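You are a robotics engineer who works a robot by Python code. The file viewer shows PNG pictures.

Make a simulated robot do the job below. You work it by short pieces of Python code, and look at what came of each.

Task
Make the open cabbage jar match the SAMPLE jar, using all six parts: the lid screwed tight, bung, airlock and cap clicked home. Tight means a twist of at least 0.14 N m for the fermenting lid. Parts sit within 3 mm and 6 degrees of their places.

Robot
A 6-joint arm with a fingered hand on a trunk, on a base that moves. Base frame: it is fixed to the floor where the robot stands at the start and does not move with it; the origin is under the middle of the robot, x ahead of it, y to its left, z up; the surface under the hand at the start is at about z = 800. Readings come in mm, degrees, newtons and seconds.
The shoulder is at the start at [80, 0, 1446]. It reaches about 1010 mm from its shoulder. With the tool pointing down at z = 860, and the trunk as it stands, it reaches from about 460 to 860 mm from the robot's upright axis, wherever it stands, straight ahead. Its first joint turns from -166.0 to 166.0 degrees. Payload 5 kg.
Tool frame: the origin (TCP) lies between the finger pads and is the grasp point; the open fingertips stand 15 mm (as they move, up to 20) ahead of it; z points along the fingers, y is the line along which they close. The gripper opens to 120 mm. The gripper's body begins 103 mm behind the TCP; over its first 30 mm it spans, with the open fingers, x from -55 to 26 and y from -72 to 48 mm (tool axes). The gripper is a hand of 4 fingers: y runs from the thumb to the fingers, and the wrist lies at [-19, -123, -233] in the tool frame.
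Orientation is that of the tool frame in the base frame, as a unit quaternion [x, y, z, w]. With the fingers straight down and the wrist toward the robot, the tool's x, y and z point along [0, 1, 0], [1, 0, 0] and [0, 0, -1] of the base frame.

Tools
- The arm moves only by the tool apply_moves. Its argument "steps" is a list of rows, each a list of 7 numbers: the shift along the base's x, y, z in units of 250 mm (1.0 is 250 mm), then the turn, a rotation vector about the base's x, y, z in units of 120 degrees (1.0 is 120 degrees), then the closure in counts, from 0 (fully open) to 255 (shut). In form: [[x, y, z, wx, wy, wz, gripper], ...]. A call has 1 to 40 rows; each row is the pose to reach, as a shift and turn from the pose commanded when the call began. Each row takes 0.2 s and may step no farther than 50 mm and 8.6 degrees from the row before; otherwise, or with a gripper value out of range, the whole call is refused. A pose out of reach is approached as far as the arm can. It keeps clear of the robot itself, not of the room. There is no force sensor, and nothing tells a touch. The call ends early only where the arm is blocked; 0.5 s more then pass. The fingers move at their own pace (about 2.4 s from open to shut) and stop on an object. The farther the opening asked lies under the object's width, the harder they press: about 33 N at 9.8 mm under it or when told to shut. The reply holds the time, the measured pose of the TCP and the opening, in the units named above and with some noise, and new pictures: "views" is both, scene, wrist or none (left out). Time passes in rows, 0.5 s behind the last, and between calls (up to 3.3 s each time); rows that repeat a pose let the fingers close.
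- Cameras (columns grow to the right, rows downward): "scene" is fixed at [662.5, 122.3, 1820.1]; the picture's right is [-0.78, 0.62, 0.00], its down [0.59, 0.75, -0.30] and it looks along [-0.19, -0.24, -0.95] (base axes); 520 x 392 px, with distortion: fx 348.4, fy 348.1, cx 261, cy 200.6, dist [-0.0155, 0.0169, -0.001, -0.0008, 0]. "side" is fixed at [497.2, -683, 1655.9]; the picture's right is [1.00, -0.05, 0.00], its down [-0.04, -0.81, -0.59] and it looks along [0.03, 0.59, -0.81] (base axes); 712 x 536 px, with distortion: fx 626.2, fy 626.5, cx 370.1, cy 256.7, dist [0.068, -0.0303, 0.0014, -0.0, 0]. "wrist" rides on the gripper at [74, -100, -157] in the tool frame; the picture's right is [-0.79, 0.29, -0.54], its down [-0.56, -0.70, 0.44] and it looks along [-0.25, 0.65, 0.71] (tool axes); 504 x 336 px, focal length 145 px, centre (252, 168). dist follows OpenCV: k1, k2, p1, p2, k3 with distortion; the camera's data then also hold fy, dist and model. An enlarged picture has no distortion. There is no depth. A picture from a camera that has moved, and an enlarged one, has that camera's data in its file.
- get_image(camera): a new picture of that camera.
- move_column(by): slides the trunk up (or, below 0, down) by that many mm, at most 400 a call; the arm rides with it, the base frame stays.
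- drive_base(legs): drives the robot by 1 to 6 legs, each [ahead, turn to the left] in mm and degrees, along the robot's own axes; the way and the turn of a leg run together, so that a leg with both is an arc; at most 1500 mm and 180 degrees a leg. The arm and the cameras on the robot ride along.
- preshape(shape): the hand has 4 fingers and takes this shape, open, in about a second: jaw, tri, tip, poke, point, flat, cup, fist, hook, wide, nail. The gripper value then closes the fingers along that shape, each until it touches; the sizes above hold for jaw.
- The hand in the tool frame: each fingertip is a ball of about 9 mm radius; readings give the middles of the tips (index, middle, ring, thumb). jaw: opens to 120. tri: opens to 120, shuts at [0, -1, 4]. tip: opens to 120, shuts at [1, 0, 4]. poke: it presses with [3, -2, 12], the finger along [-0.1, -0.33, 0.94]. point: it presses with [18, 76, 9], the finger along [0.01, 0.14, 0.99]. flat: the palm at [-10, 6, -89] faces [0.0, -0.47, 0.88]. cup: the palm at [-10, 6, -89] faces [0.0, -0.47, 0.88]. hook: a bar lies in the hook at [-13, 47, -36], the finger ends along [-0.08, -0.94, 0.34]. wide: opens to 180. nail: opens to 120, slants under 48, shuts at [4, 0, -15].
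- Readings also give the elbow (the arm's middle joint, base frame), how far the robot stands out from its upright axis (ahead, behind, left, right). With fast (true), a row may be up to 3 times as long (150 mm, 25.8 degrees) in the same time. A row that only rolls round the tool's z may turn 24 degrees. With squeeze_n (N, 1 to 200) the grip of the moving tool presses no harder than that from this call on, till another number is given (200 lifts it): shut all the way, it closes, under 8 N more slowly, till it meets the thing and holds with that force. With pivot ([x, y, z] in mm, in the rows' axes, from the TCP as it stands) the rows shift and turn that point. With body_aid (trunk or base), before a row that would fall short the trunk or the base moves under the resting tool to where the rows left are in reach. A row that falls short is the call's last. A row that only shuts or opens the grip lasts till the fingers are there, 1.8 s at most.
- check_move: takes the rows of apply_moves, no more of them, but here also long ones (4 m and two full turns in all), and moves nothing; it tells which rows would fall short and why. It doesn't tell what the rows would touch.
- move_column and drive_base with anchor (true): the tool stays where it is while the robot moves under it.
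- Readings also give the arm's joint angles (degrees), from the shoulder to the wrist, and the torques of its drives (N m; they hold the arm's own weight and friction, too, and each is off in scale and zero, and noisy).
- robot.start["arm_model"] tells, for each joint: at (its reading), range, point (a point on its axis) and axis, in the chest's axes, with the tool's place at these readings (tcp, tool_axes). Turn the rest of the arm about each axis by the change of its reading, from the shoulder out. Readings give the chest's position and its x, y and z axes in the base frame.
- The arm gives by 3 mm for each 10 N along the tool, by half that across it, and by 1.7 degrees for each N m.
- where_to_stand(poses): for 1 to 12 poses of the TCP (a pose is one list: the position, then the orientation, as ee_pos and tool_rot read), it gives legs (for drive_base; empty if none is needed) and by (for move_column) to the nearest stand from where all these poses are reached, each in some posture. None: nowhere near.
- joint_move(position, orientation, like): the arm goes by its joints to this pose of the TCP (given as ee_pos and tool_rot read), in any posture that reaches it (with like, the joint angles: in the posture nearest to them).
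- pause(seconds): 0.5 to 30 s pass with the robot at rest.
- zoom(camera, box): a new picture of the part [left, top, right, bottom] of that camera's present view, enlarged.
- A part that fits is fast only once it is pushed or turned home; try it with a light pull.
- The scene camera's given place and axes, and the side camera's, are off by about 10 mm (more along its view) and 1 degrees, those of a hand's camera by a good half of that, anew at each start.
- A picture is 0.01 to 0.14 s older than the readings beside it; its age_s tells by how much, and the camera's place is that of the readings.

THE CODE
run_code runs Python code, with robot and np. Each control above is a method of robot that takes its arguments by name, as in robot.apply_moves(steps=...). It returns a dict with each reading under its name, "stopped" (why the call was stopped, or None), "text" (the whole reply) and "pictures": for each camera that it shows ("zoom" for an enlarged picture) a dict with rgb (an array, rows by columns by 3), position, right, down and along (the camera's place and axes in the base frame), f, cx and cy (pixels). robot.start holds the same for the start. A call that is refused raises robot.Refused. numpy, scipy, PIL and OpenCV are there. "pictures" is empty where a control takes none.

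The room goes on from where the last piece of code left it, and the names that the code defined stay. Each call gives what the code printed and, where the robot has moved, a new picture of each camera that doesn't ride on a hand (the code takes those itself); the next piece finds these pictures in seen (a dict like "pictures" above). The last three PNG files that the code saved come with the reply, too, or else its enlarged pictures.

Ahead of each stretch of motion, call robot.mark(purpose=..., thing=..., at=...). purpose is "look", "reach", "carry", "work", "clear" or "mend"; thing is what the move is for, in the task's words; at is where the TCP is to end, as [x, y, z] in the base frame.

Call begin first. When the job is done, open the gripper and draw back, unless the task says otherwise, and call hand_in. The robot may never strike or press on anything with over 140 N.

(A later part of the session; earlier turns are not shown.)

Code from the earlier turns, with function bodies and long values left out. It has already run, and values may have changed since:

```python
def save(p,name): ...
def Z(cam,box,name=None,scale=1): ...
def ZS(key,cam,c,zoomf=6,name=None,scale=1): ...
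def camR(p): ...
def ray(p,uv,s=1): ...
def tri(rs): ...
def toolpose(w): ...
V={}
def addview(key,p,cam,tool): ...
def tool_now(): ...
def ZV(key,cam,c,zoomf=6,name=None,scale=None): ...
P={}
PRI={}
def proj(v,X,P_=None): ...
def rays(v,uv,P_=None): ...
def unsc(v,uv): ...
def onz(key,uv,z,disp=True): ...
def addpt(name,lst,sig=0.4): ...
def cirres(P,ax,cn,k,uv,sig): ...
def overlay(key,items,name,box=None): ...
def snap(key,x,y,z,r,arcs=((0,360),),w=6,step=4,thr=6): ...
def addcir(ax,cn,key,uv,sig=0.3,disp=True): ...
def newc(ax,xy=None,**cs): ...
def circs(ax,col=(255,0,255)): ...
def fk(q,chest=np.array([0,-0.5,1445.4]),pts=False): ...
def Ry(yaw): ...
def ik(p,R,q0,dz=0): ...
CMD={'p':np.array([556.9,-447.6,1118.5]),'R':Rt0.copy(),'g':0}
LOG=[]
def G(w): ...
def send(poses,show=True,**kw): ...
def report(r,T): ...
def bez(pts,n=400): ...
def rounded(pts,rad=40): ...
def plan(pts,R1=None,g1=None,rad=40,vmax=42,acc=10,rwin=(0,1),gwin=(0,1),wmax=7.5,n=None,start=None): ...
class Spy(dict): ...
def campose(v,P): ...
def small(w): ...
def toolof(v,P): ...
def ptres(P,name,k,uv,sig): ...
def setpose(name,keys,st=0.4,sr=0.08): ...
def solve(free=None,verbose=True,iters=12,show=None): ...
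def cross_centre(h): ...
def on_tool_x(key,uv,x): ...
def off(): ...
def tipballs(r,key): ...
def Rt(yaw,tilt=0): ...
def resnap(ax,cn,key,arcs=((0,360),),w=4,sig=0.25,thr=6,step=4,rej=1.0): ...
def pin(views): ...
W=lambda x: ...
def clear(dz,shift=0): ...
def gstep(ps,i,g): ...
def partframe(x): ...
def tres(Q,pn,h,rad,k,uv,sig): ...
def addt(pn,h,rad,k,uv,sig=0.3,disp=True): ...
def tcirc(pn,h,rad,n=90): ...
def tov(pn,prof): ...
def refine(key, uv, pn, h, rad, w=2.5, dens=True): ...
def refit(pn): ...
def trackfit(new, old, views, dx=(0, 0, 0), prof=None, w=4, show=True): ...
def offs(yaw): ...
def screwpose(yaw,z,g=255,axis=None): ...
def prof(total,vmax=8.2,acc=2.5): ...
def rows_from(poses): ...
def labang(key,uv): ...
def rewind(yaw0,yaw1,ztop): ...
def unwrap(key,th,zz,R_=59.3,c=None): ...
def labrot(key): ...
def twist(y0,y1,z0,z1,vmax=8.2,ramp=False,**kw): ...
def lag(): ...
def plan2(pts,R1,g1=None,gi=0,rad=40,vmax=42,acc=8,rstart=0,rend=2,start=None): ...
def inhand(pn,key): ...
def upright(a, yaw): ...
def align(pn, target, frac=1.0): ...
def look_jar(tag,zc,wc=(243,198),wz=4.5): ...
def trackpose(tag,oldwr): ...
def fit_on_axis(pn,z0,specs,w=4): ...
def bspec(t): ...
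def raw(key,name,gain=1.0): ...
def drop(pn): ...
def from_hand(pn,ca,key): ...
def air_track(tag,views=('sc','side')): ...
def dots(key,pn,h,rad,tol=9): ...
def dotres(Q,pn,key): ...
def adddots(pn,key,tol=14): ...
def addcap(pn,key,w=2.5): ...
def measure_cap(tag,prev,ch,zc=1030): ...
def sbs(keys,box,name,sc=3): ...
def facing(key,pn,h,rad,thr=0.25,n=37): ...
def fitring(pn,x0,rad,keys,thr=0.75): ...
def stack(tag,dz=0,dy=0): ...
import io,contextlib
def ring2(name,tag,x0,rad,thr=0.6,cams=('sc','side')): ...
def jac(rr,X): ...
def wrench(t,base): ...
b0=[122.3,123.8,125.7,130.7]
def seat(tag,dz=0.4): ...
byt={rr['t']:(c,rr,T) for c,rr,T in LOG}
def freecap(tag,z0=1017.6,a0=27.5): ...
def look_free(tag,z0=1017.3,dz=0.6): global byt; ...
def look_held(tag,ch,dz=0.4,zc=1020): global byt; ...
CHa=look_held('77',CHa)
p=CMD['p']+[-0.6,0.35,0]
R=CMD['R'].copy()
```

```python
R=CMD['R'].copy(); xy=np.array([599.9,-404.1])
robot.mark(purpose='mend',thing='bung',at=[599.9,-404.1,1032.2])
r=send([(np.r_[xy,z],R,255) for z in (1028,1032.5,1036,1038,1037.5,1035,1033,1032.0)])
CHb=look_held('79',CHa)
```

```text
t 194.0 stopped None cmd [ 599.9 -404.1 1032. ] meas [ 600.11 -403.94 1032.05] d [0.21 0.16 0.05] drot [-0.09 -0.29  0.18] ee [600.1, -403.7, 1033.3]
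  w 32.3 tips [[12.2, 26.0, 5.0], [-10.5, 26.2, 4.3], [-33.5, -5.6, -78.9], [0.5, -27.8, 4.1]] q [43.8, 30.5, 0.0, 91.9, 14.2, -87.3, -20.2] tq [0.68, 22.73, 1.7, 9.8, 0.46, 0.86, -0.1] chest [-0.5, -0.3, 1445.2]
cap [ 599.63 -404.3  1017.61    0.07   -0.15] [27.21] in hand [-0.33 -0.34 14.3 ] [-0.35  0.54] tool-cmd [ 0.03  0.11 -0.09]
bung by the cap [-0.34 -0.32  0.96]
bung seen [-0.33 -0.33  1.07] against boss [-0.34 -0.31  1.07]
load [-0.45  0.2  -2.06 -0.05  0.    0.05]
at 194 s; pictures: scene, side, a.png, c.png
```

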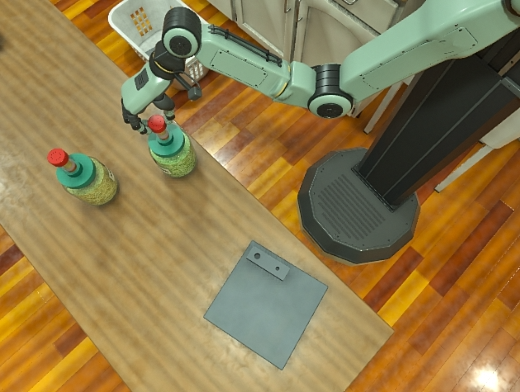

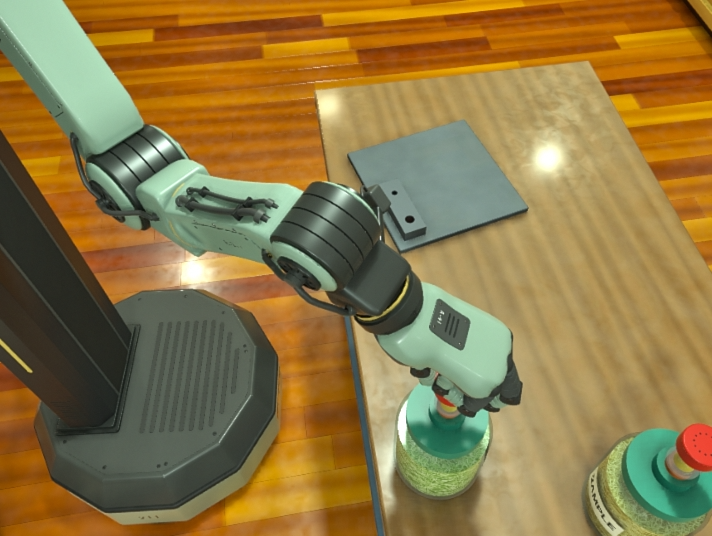

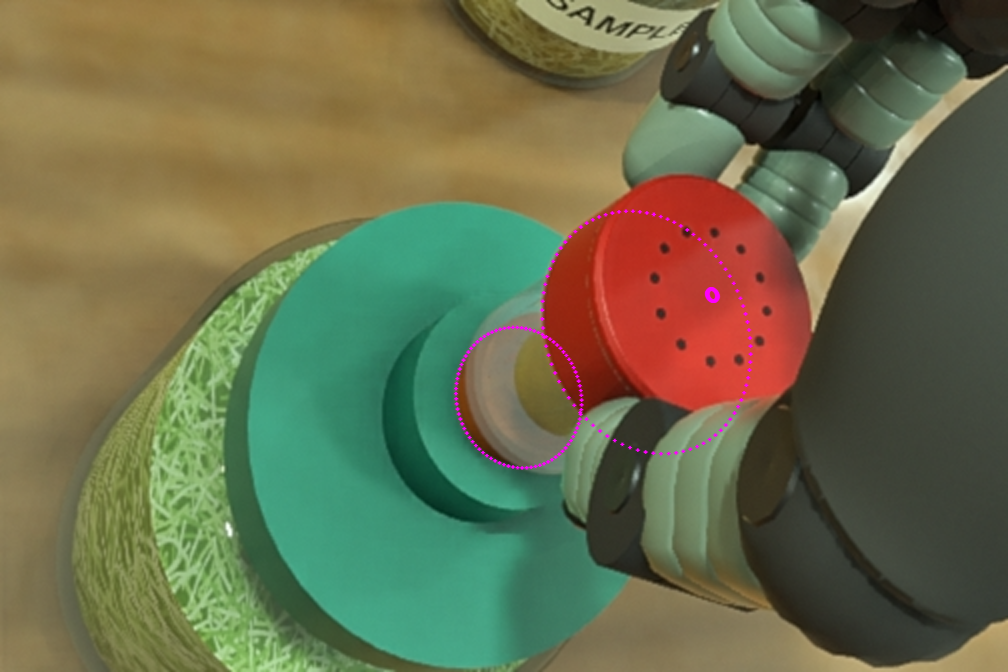

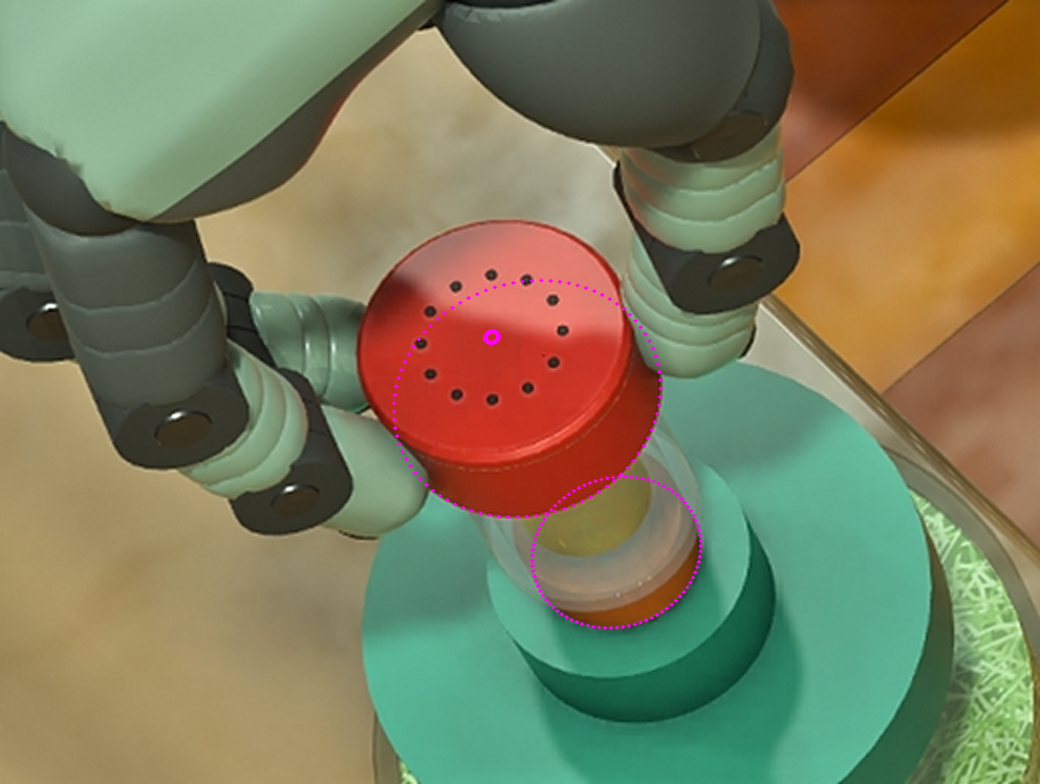

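```python
xy=xy+[0.5,0.42]
r=send([(np.r_[xy,z],R,255) for z in (1033.6,1033.6,1032.6,1032.0)])
CHb=look_held('80',CHb)
```

```text
t 194.9 stopped None cmd [ 600.4  -403.68 1032.  ] meas [ 601.1  -402.74 1032.6 ] d [0.7  0.94 0.6 ] drot [-0.07 -0.21  0.29] ee [600.1, -403.6, 1033.6]
  w 32.6 tips [[12.2, 26.0, 5.0], [-10.5, 26.2, 4.3], [-33.5, -5.6, -78.9], [1.4, -27.5, 4.2]] q [43.7, 30.6, 0.0, 91.8, 14.2, -87.3, -20.1] tq [0.55, 24.21, 1.39, 10.37, 0.5, 1.12, -0.02] chest [-0.4, -0.5, 1445.2]
cap [ 600.34 -403.57 1017.74   -0.44    0.55] [26.18] in hand [-0.13 -0.4  14.5 ] [0.36 0.94] tool-cmd [0.24 0.2  0.24]
bung by the cap [-0.26 -0.04  1.1 ]
bung seen [-0.23  0.08  1.17] against boss [-0.24  0.1   1.15]
load [ 0.18 -0.22 -0.26  0.04  0.16  0.01]
at 195 s; pictures: scene, side, a.png, c.png
```

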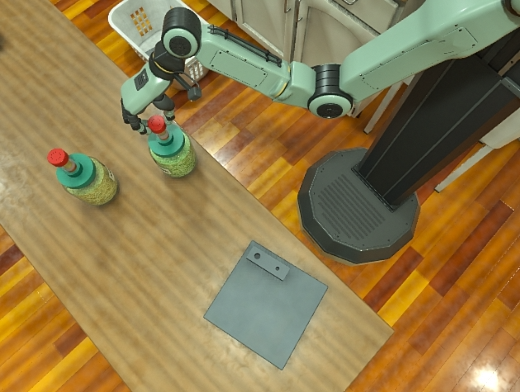

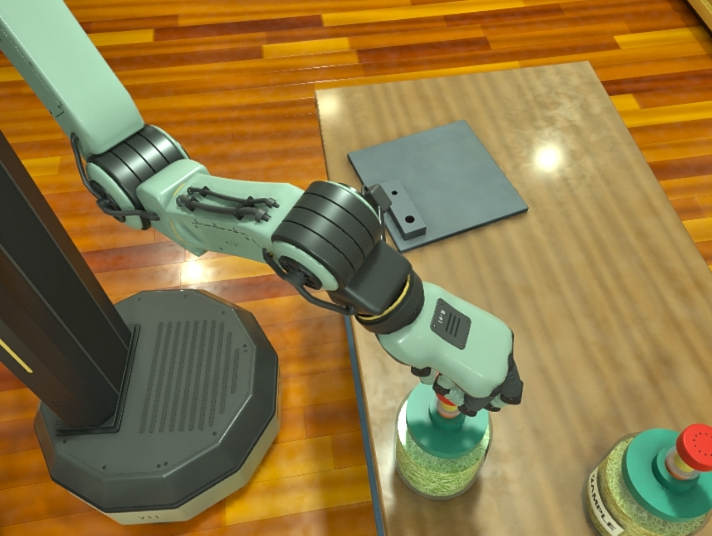

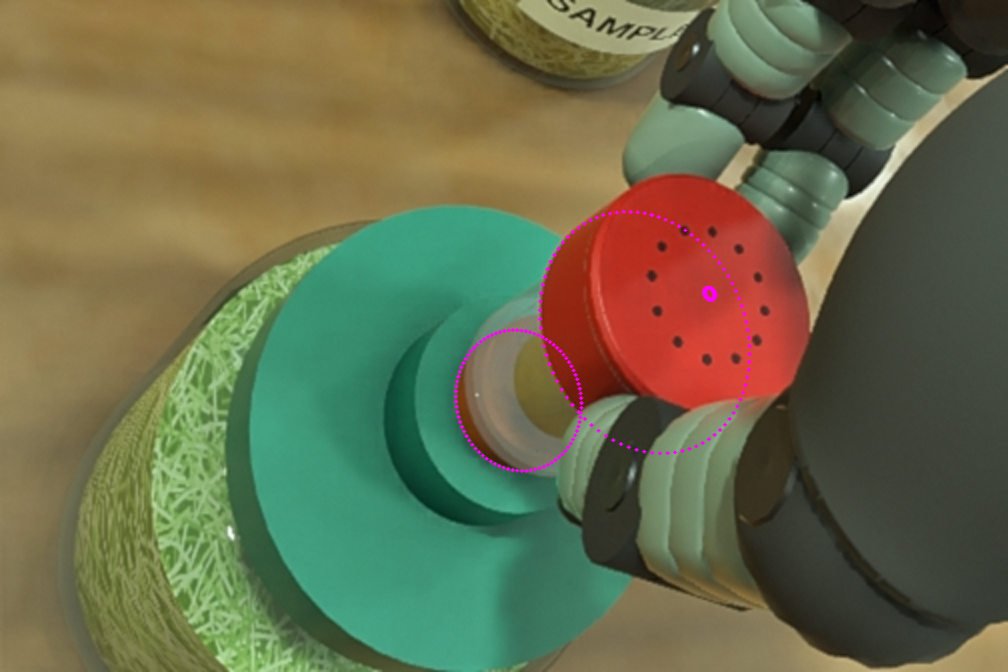

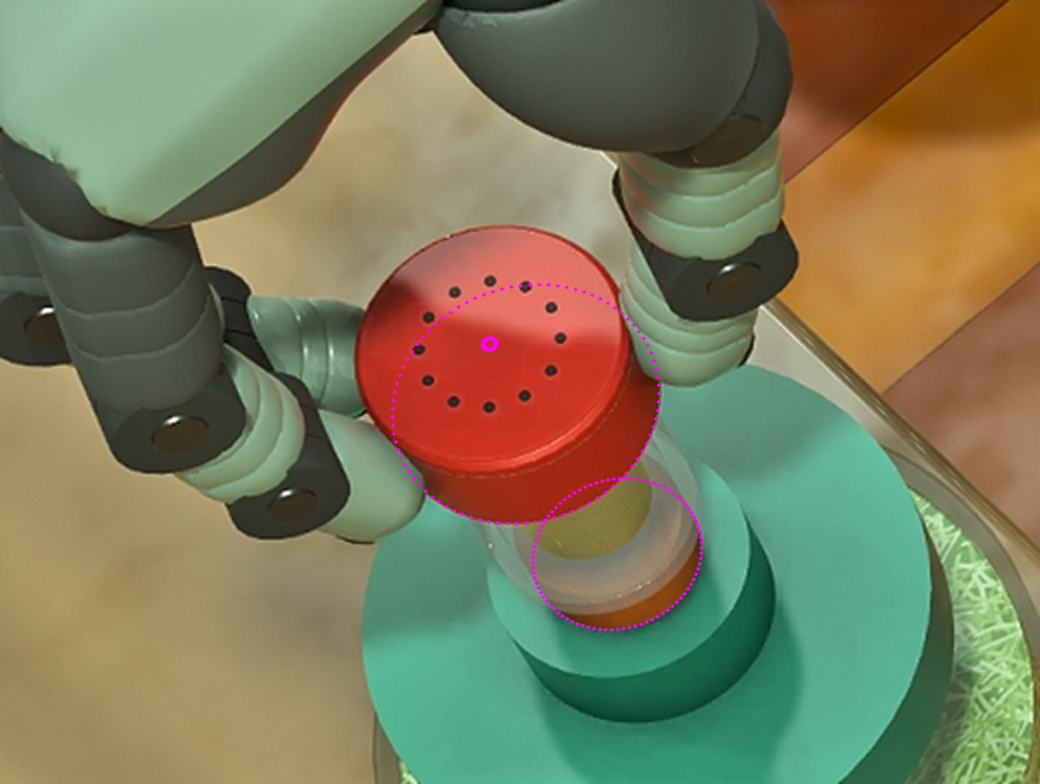

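```python
xy=xy+[0.35,0.0]
r=send([(np.r_[xy,z],R,255) for z in (1033.6,1033.6,1032.6,1032.0)])
CHb=look_held('81',CHb)
```

```text
t 195.9 stopped None cmd [ 600.75 -403.68 1032.  ] meas [ 600.92 -402.67 1032.44] d [0.17 1.01 0.44] drot [-0.1  -0.28  0.25] ee [601.4, -403.1, 1034.4]
  w 32.7 tips [[12.2, 26.0, 5.0], [-10.5, 26.2, 4.3], [-33.5, -5.6, -78.9], [1.4, -27.5, 4.2]] q [43.6, 30.6, 0.0, 91.7, 14.1, -87.2, -20.0] tq [0.04, 23.88, 1.29, 10.16, 0.56, 0.97, -0.02] chest [-0.4, -0.5, 1445.2]
cap [ 601.2  -403.44 1017.67   -0.74    0.79] [26.18] in hand [-0.22 -0.41 14.39] [0.72 1.11] tool-cmd [0.78 0.42 0.06]
bung by the cap [ 0.38 -0.17  1.02]
bung seen [ 0.46 -0.03  1.06] against boss [ 0.45 -0.01  1.04]
load [ 0.41  0.39 -0.58 -0.02  0.27  0.01]
at 196 s; pictures: scene, side, a.png, c.png
```

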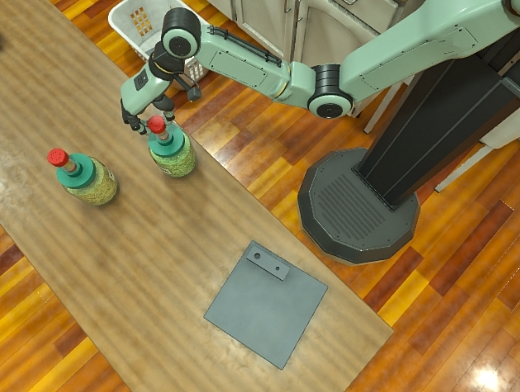

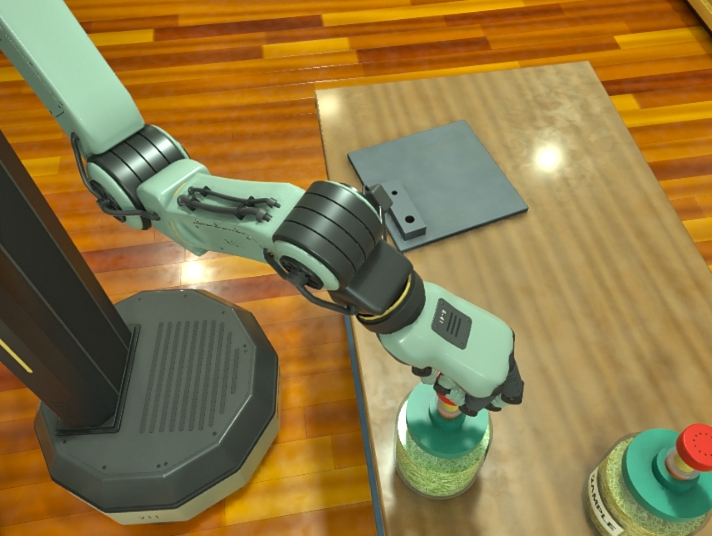

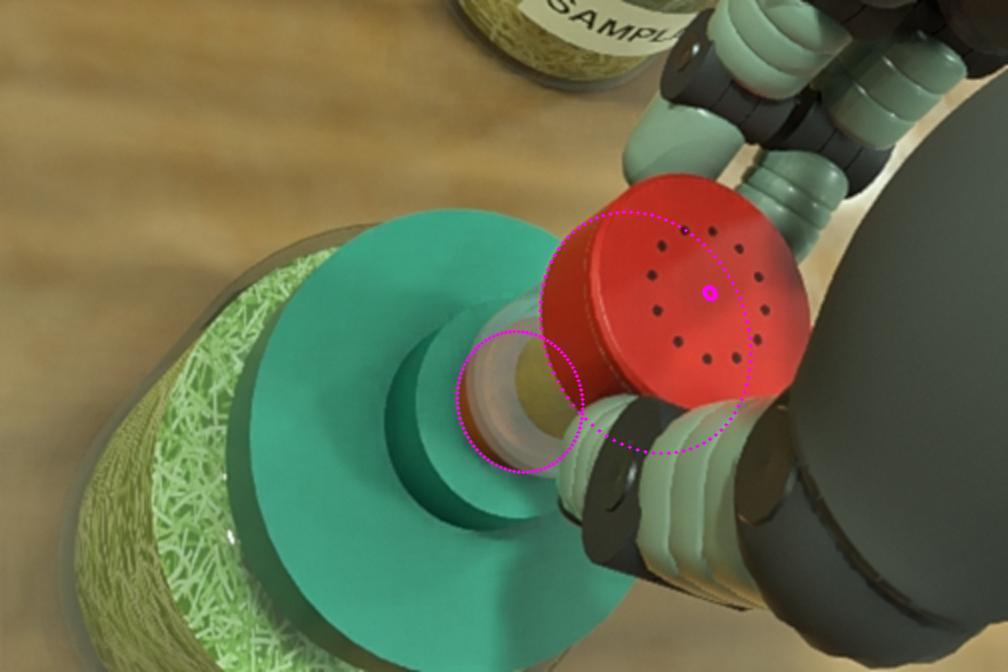

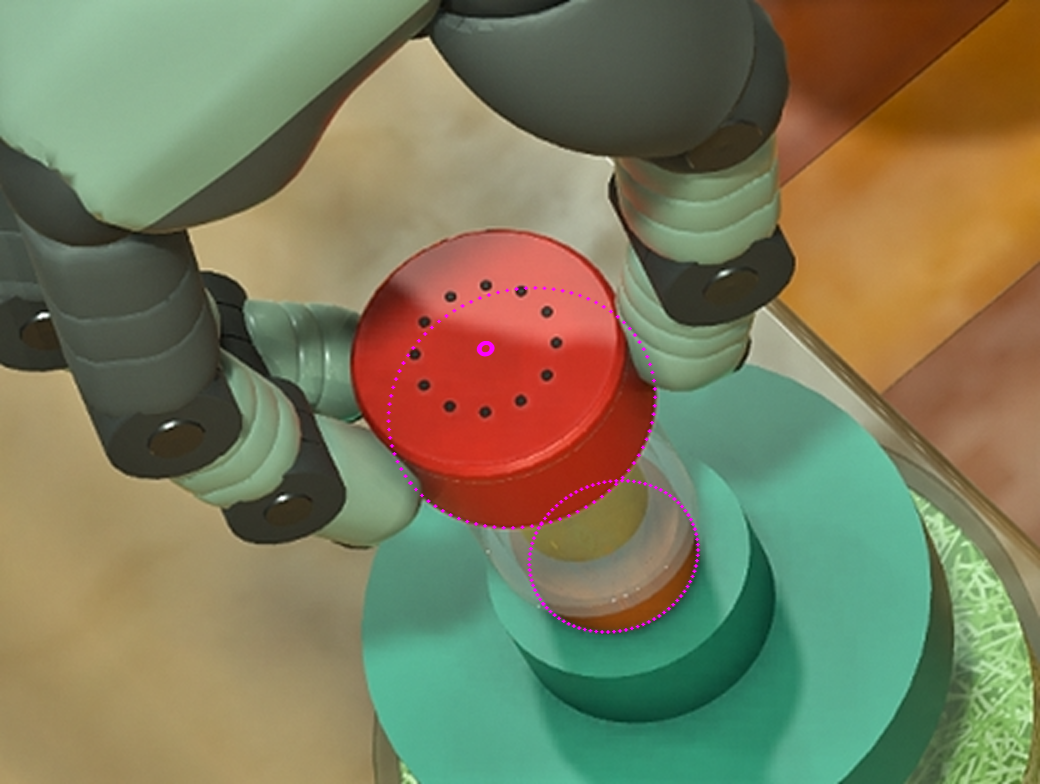

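```python
p,R=CMD['p'].copy(),CMD['R'].copy(); R1=Ry(-20); g=G(48)
p1=np.array([634.6,-416.4,1085.0])
robot.mark(purpose='mend',thing='bung',at=[float(x) for x in p1])
ps=[(p,R,g)]+plan([p+[0,0,40],p1],R1,g,rad=20,vmax=20,acc=6,rwin=(0.35,1),start=(p,R,g))
for q in ps: print(q[0])
r=send(ps,squeeze_n=30)
look_free('82',1017.8,1.1)
```

```text
[ 600.75 -403.68 1032.  ]
[ 600.75 -403.68 1034.31]
[ 600.75 -403.68 1041.23]
[ 600.76 -403.68 1052.77]
[ 604.74 -405.18 1068.04]
[ 616.33 -409.53 1077.91]
[ 626.47 -413.34 1081.88]
[ 632.57 -415.64 1084.22]
[ 634.6 -416.4 1085. ]
t 199.2 stopped None cmd [ 634.6 -416.4 1085. ] meas [ 633.75 -416.73 1083.95] d [-0.85 -0.33 -1.05] drot [-0.12 -0.03  0.12] ee [634.3, -417.5, 1085.1]
  w 46.5 tips [[12.2, 33.4, 4.9], [-10.7, 32.5, 5.3], [-33.7, -9.4, -65.9], [0.4, -34.3, 4.0]] q [42.3, 38.7, 0.0, 86.7, 13.3, -90.4, -18.1] tq [0.67, 27.16, 1.83, 10.89, 0.54, 1.12, 0.07] chest [-0.3, -0.5, 1445.2]
cap [ 600.48 -403.9  1017.85   -0.06   -0.01] [26.67] tool [ 635.02 -416.6  1084.22] minus cmd [ 0.42 -0.2  -0.78] thumb [ 602.9  -404.57 1080.21]
82 bung against its clicked place [ 0.38 -0.02  1.1 ]
load [ 0.16 -0.23  1.34  0.25  0.18  0.01]
at 199 s; pictures: scene, side, b.png, c.png
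```

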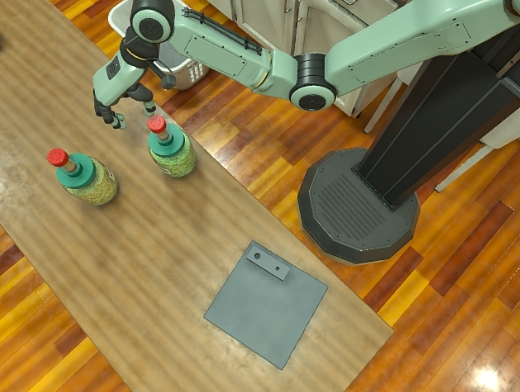

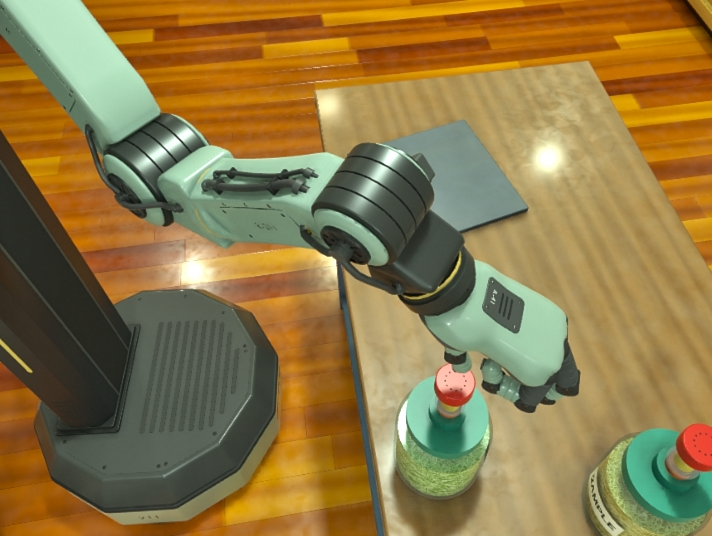

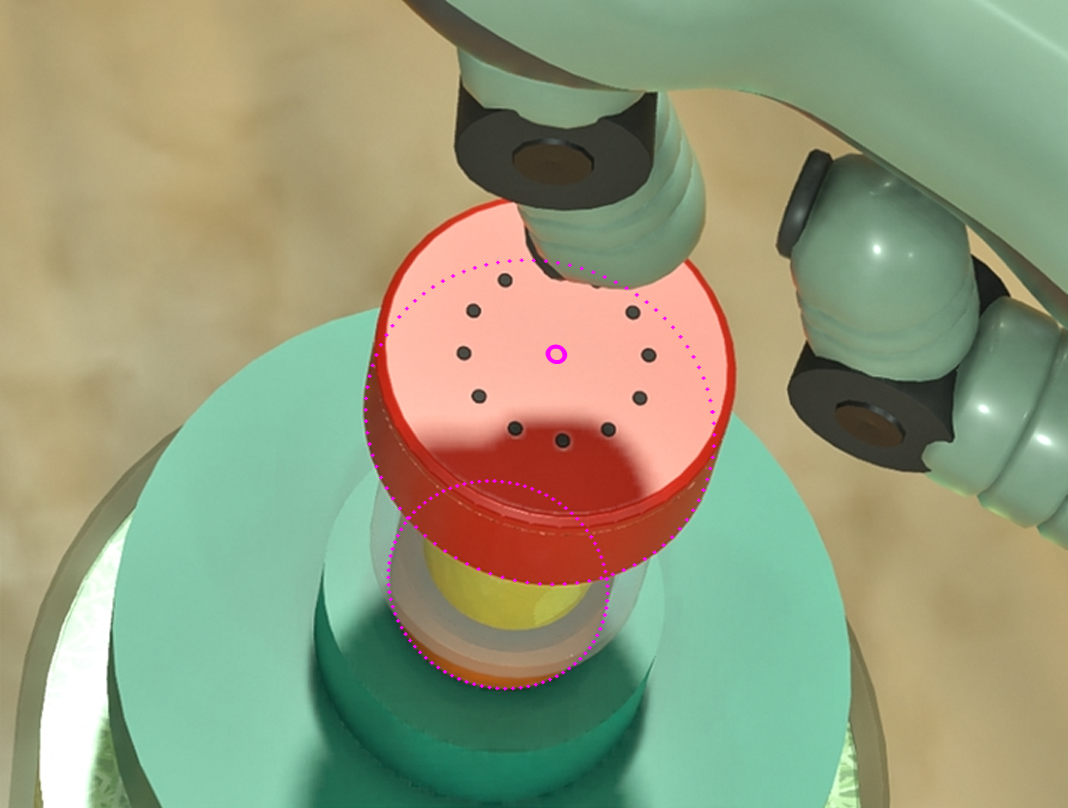

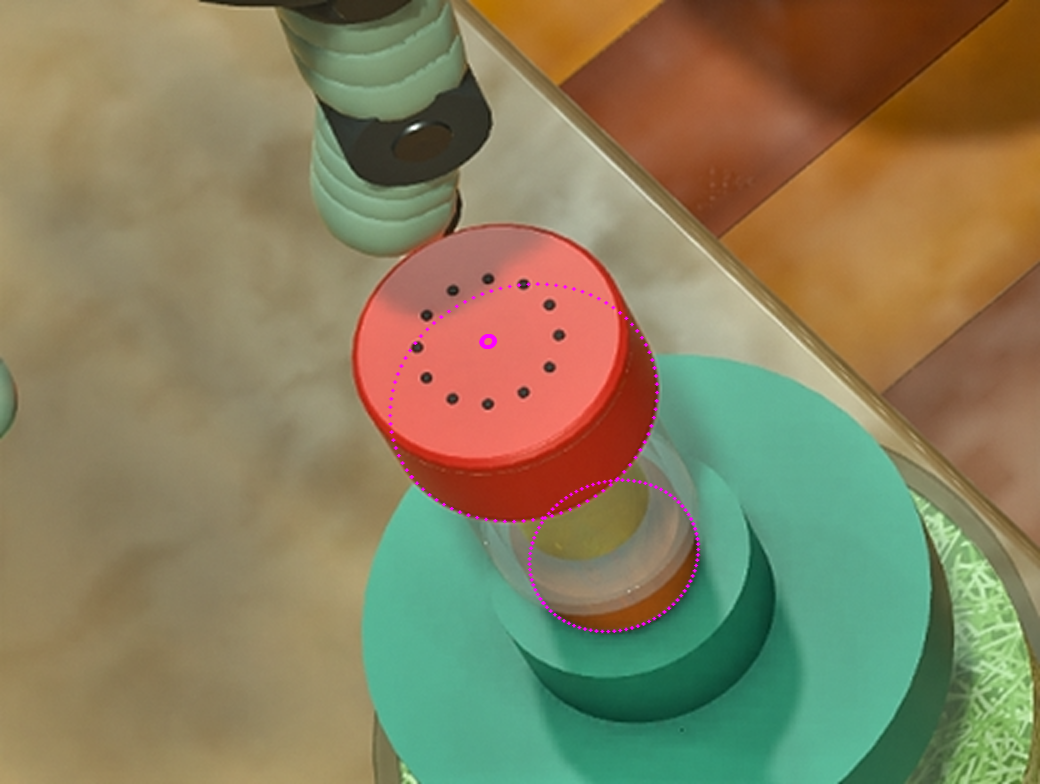

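```python
pN=CMD['p'].copy(); R=CMD['R'].copy(); g=CMD['g']
robot.mark(purpose='mend',thing='bung',at=[float(pN[0]),float(pN[1]),1049.0])
r=send([(np.r_[pN[:2],z],R,g) for z in (1066,1036)])
look_free('83',1016.5,0)
```

```text
t 200.1 stopped None cmd [ 634.6 -416.4 1036. ] meas [ 634.82 -415.08 1050.1 ] d [ 0.22  1.32 14.1 ] drot [-0.02  0.27  0.17] ee [635.1, -416.3, 1050.5]
  w 48.3 tips [[11.3, 33.1, 5.2], [-10.7, 32.5, 5.3], [-33.7, -9.4, -65.9], [-0.4, -32.8, 2.9]] q [42.1, 36.8, 0.0, 83.5, 13.0, -85.7, -19.1] tq [0.46, 11.48, 1.72, 2.45, -0.8, -0.35, -0.22] chest [-4.2, 2.9, 1446.8]
cap [ 600.49 -403.77 1016.31   -0.27    0.13] [26.73] tool [ 635.12 -414.91 1049.48] minus cmd [ 0.52  1.49 13.48] thumb [ 604.12 -404.16 1046.68]
83 bung against its clicked place [ 0.35 -0.04 -0.17]
load [  0.88  -0.82 -22.74   0.04   0.25  -0.12]
at 200 s; pictures: scene, side, b.png, c.png
```

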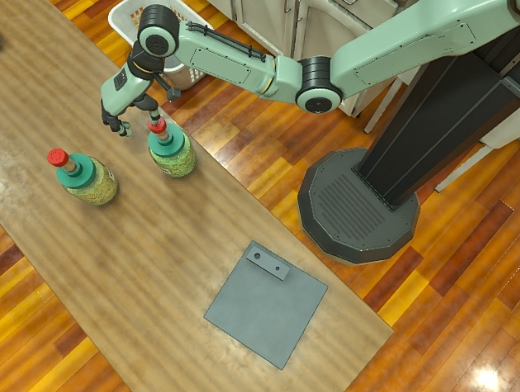

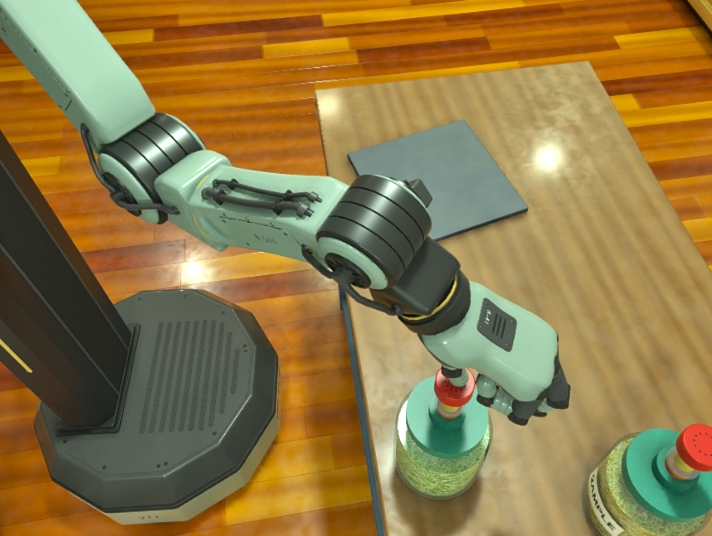

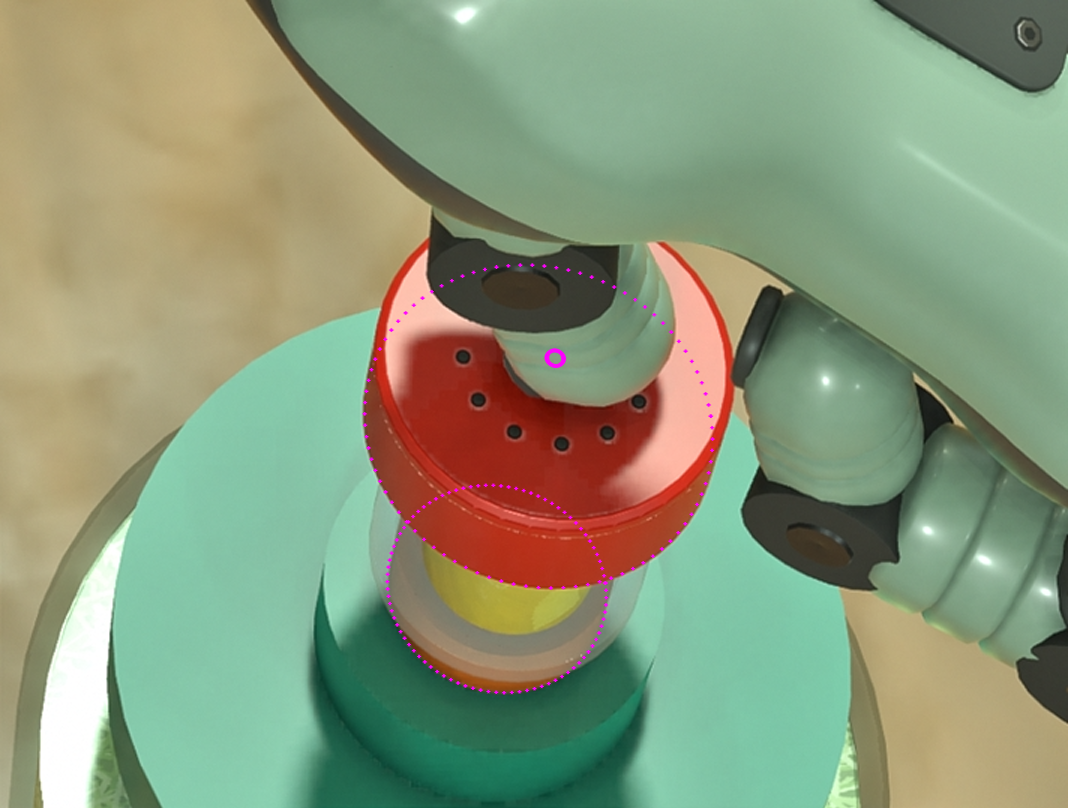

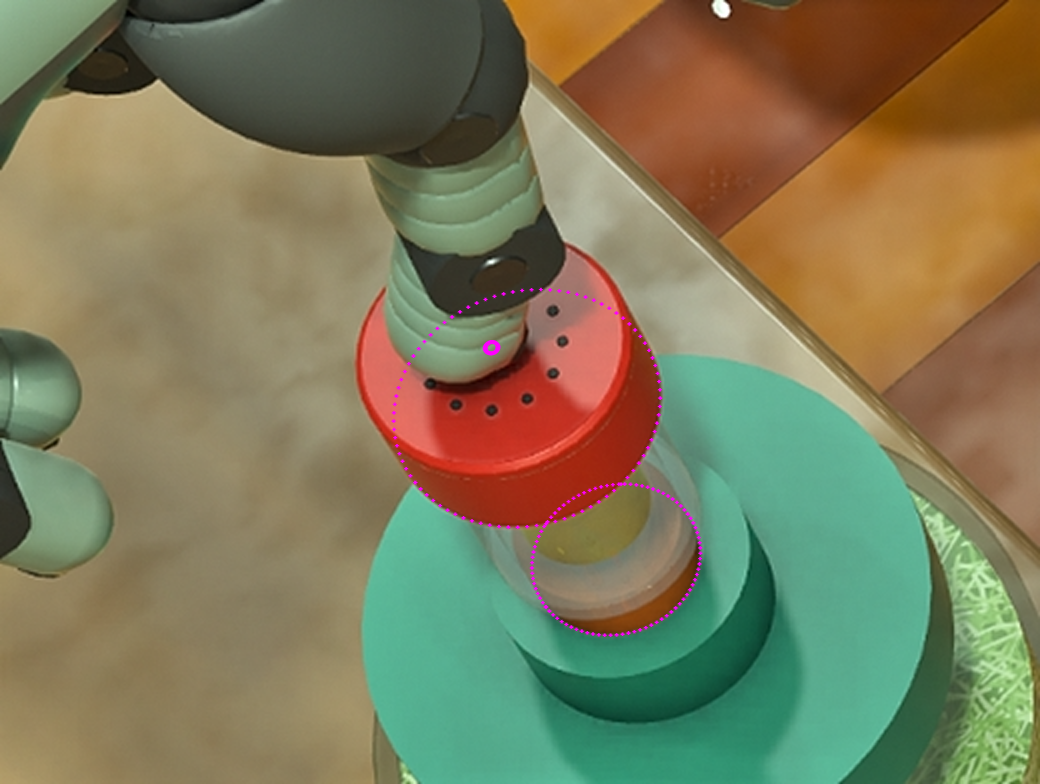

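```python
Rg=Rt(-20,1.3); g=G(58)
pga=np.array([600.45,-403.95,1001.0])-Rg@np.array([0,0.3,4.0]); p1=pga-np.array([0.2,0.3,-0.5])
robot.mark(purpose='mend',thing='bung',at=[float(x) for x in p1])
p,R,g0=CMD['p'].copy(),CMD['R'].copy(),CMD['g']
ps=[(np.r_[p[:2],z],R,g0) for z in (1042,1050,1058)]
ps+=plan([np.r_[p[:2]+0.25*(p1[:2]-p[:2]),1063],np.r_[p1[:2],1063],p1+[0,0,20]],Rg,g,rad=8,vmax=14,acc=6,rwin=(0,0.6),start=(ps[-1][0],R,g))
for q in ps: print(q[0])
r=send(ps)
with contextlib.redirect_stdout(io.StringIO()): look_jar('84',1020,wc=(245,195),wz=3.5); trackpose('84','wr38')
freecap('84',1016.5,26.7); seat('84',0)
stack('84',-0.2,0)
raw('wr84','a.png'); raw('sc84','c.png'); raw('side84','b.png')
```

```text
[ 634.6 -416.4 1042. ]
[ 634.6 -416.4 1050. ]
[ 634.6 -416.4 1058. ]
[ 632.42 -415.63 1059.26]
[ 625.49 -413.18 1062.1 ]
[ 613.79 -409.04 1063.  ]
[ 601.86 -404.81 1061.09]
[ 599.88 -404.12 1048.51]
[ 599.88 -404.12 1036.02]
[ 599.88 -404.12 1028.13]
[ 599.88 -404.12 1025.49]
t 202.6 stopped None cmd [ 599.88 -404.12 1025.49] meas [ 601.76 -404.07 1024.43] d [ 1.88  0.05 -1.07] drot [ 0.17 -0.01  0.19] ee [600.2, -403.2, 1024.4]
  w 57.0 tips [[11.4, 37.1, 3.6], [-11.5, 38.0, 5.2], [-33.7, -9.4, -65.9], [0.4, -39.3, 2.7]] q [44.0, 29.7, 0.0, 91.6, 14.8, -85.8, -20.4] tq [0.25, 24.65, 1.59, 11.1, 0.5, 1.18, -0.04] chest [0.1, -0.3, 1446.2]
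cap [ 600.45 -404.16 1016.04    0.08   -0.05] [26.7] tool [ 600.3  -403.6  1023.89] minus cmd [ 0.42  0.51 -1.6 ] thumb [ 563.54 -389.91 1020.31]
84 bung against its clicked place [ 0.38 -0.05 -0.18]
BgB [ 600.55 -404.01  965.86]
AiB [ 600.36 -403.98  977.41]
FlB [ 600.23 -405.75  981.84]
at 203 s; pictures: scene, side, a.png, c.png, b.png
```

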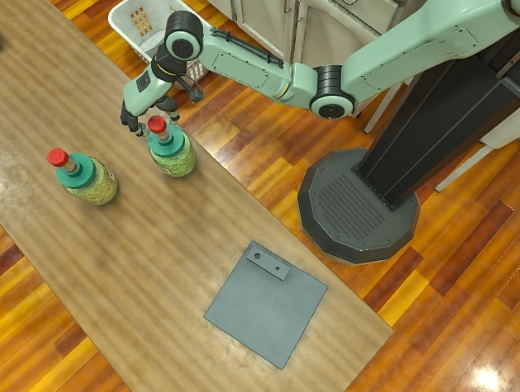

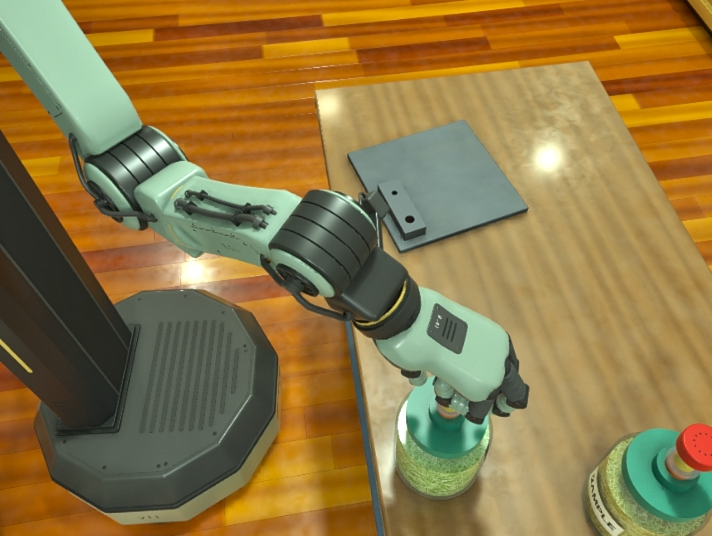

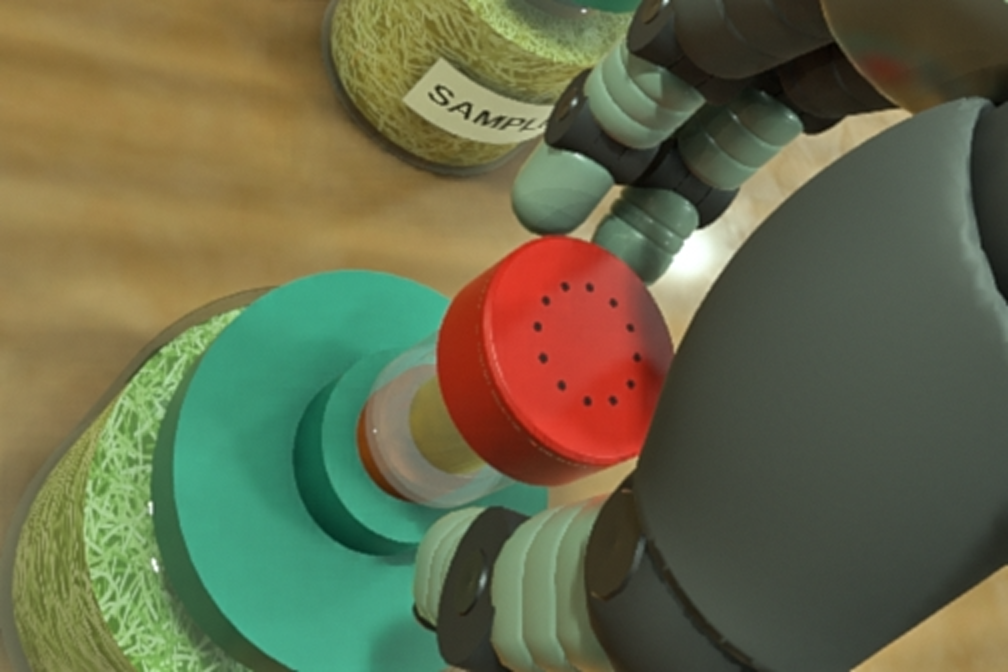

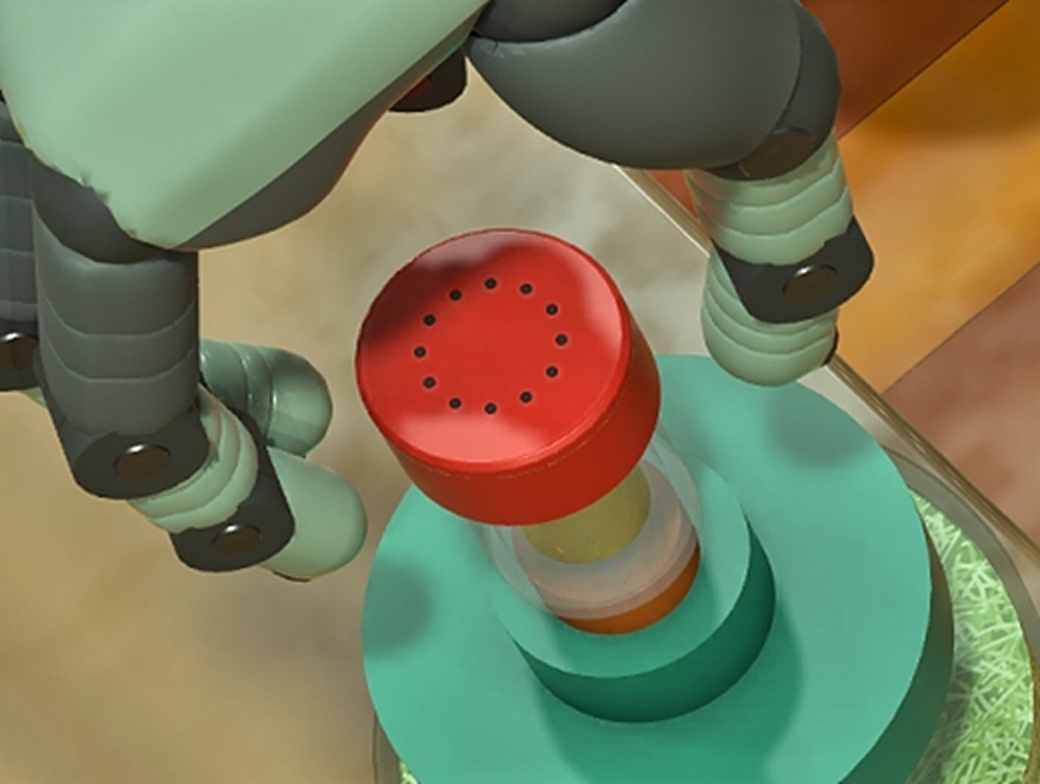

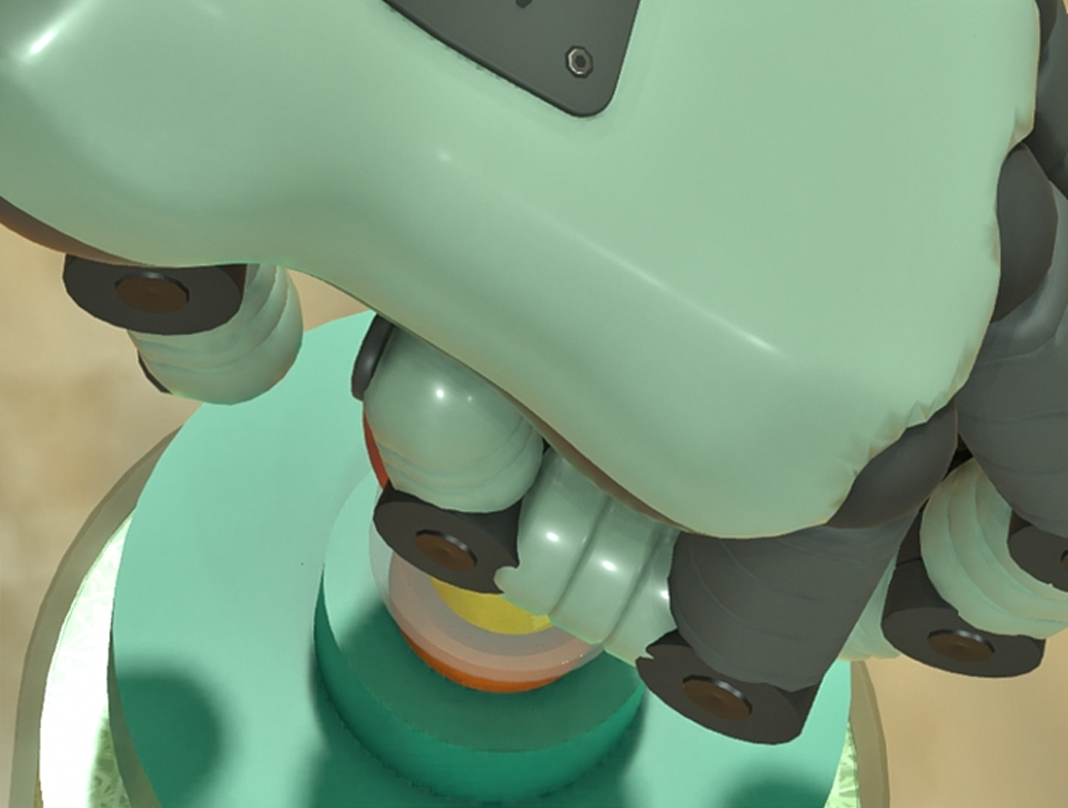

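```python
R=CMD['R'].copy(); g=CMD['g']; p=p1+[0,-0.2,0]
ps=plan([p],acc=5,vmax=10)+[(p,R,G(40)),(p,R,255),(p,R,255),(p+[0,0,-1.0],R,255)]
r=send(ps,squeeze_n=10)
def look_low(tag,x0=(600.3,-403.9,965.9),show=True):
    global byt
    with contextlib.redirect_stdout(io.StringIO()): look_jar(tag,1005,wc=(252,190),wz=3.5); trackpose(tag,'wr38')
    pn='Cap'+tag; P[pn]=np.array([x0[0],x0[1],x0[2]+50.6,0,0.]) if len(x0)==3 else np.array(x0,float); PRI[pn]=(P[pn].copy(),np.array([4,4,3,5,5.])); P[pn+'.a']=np.array([26.7]); PRI[pn+'.a']=(P[pn+'.a'].copy(),np.array([10.]))
    with contextlib.redirect_stdout(io.StringIO()):
        for k in ('wr','sc'): adddots(pn,k+tag,20)
        solve(free={pn,pn+'.a'},verbose=False)
        for w in (4,2.5):
            for k in ('wr','sc','side'): addcap(pn,k+tag,w)
            solve(free={pn,pn+'.a','pose'+tag},verbose=False)
    Rr,tt=toolof(V['wr'+tag],P); c=inhand(pn,'wr'+tag); print('cap',P[pn],P[pn+'.a'],'in hand',c[0],np.degrees(c[1][:2]),'tool-cmd',tt-CMD['p'])
    Rp,cc=partframe(P[pn]); b=cc+Rp@np.array([0,0,-50.6]); print('bung by the cap',b-[600.11,-403.92,966.0])
    a=ring2('Boss',tag,[600.13,-403.93,965.6,0,0],22.0); bb=ring2('Bg',tag,[*b,0,0],14.1,0.75); print('bung seen',(bb-[600.11,-403.92,966.0]).round(2),'against boss',(bb-a-[0.01,-0.01,0.40]).round(2))
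    byt={rr['t']:(c_,rr,T) for c_,rr,T in LOG}; print('load',wrench(LOG[-1][1]['t'],b0)[0])
    if show:
        for k,n in (('wr'+tag,'a.png'),('side'+tag,'b.png'),('sc'+tag,'c.png')): overlay(k,tov(pn,[(0,21.15),(18.56,1.0)])+tov('Bg2_'+tag,[(0,14.1)]),n)
look_low('85')
```

```text
t 206.3 stopped None cmd [ 599.88 -404.32 1004.49] meas [ 600.2  -403.96 1005.35] d [0.32 0.36 0.86] drot [ 0.15 -0.1   0.14] ee [600.3, -404.6, 1005.6]
  w 28.0 tips [[11.6, 22.9, 5.0], [-10.7, 21.3, 5.6], [-33.0, -7.6, -71.9], [0.3, -24.9, 2.9]] q [44.0, 28.6, 0.0, 90.0, 14.8, -83.1, -21.1] tq [0.37, 21.93, 1.41, 10.04, 0.49, 0.7, -0.03] chest [0.0, -0.3, 1446.2]
cap [ 600.02 -403.89 1016.01   -0.08   -0.22] [26.2] in hand [  0.15  -0.22 -11.26] [0.1  1.15] tool-cmd [0.55 0.14 0.27]
bung by the cap [ 0.1  -0.03 -0.59]
bung seen [-0.06  0.23 -0.12] against boss [-0.09  0.18 -0.18]
load [-0.65  0.9  -1.36 -0.    0.08  0.02]
at 206 s; pictures: scene, side, a.png, b.png, c.png
```

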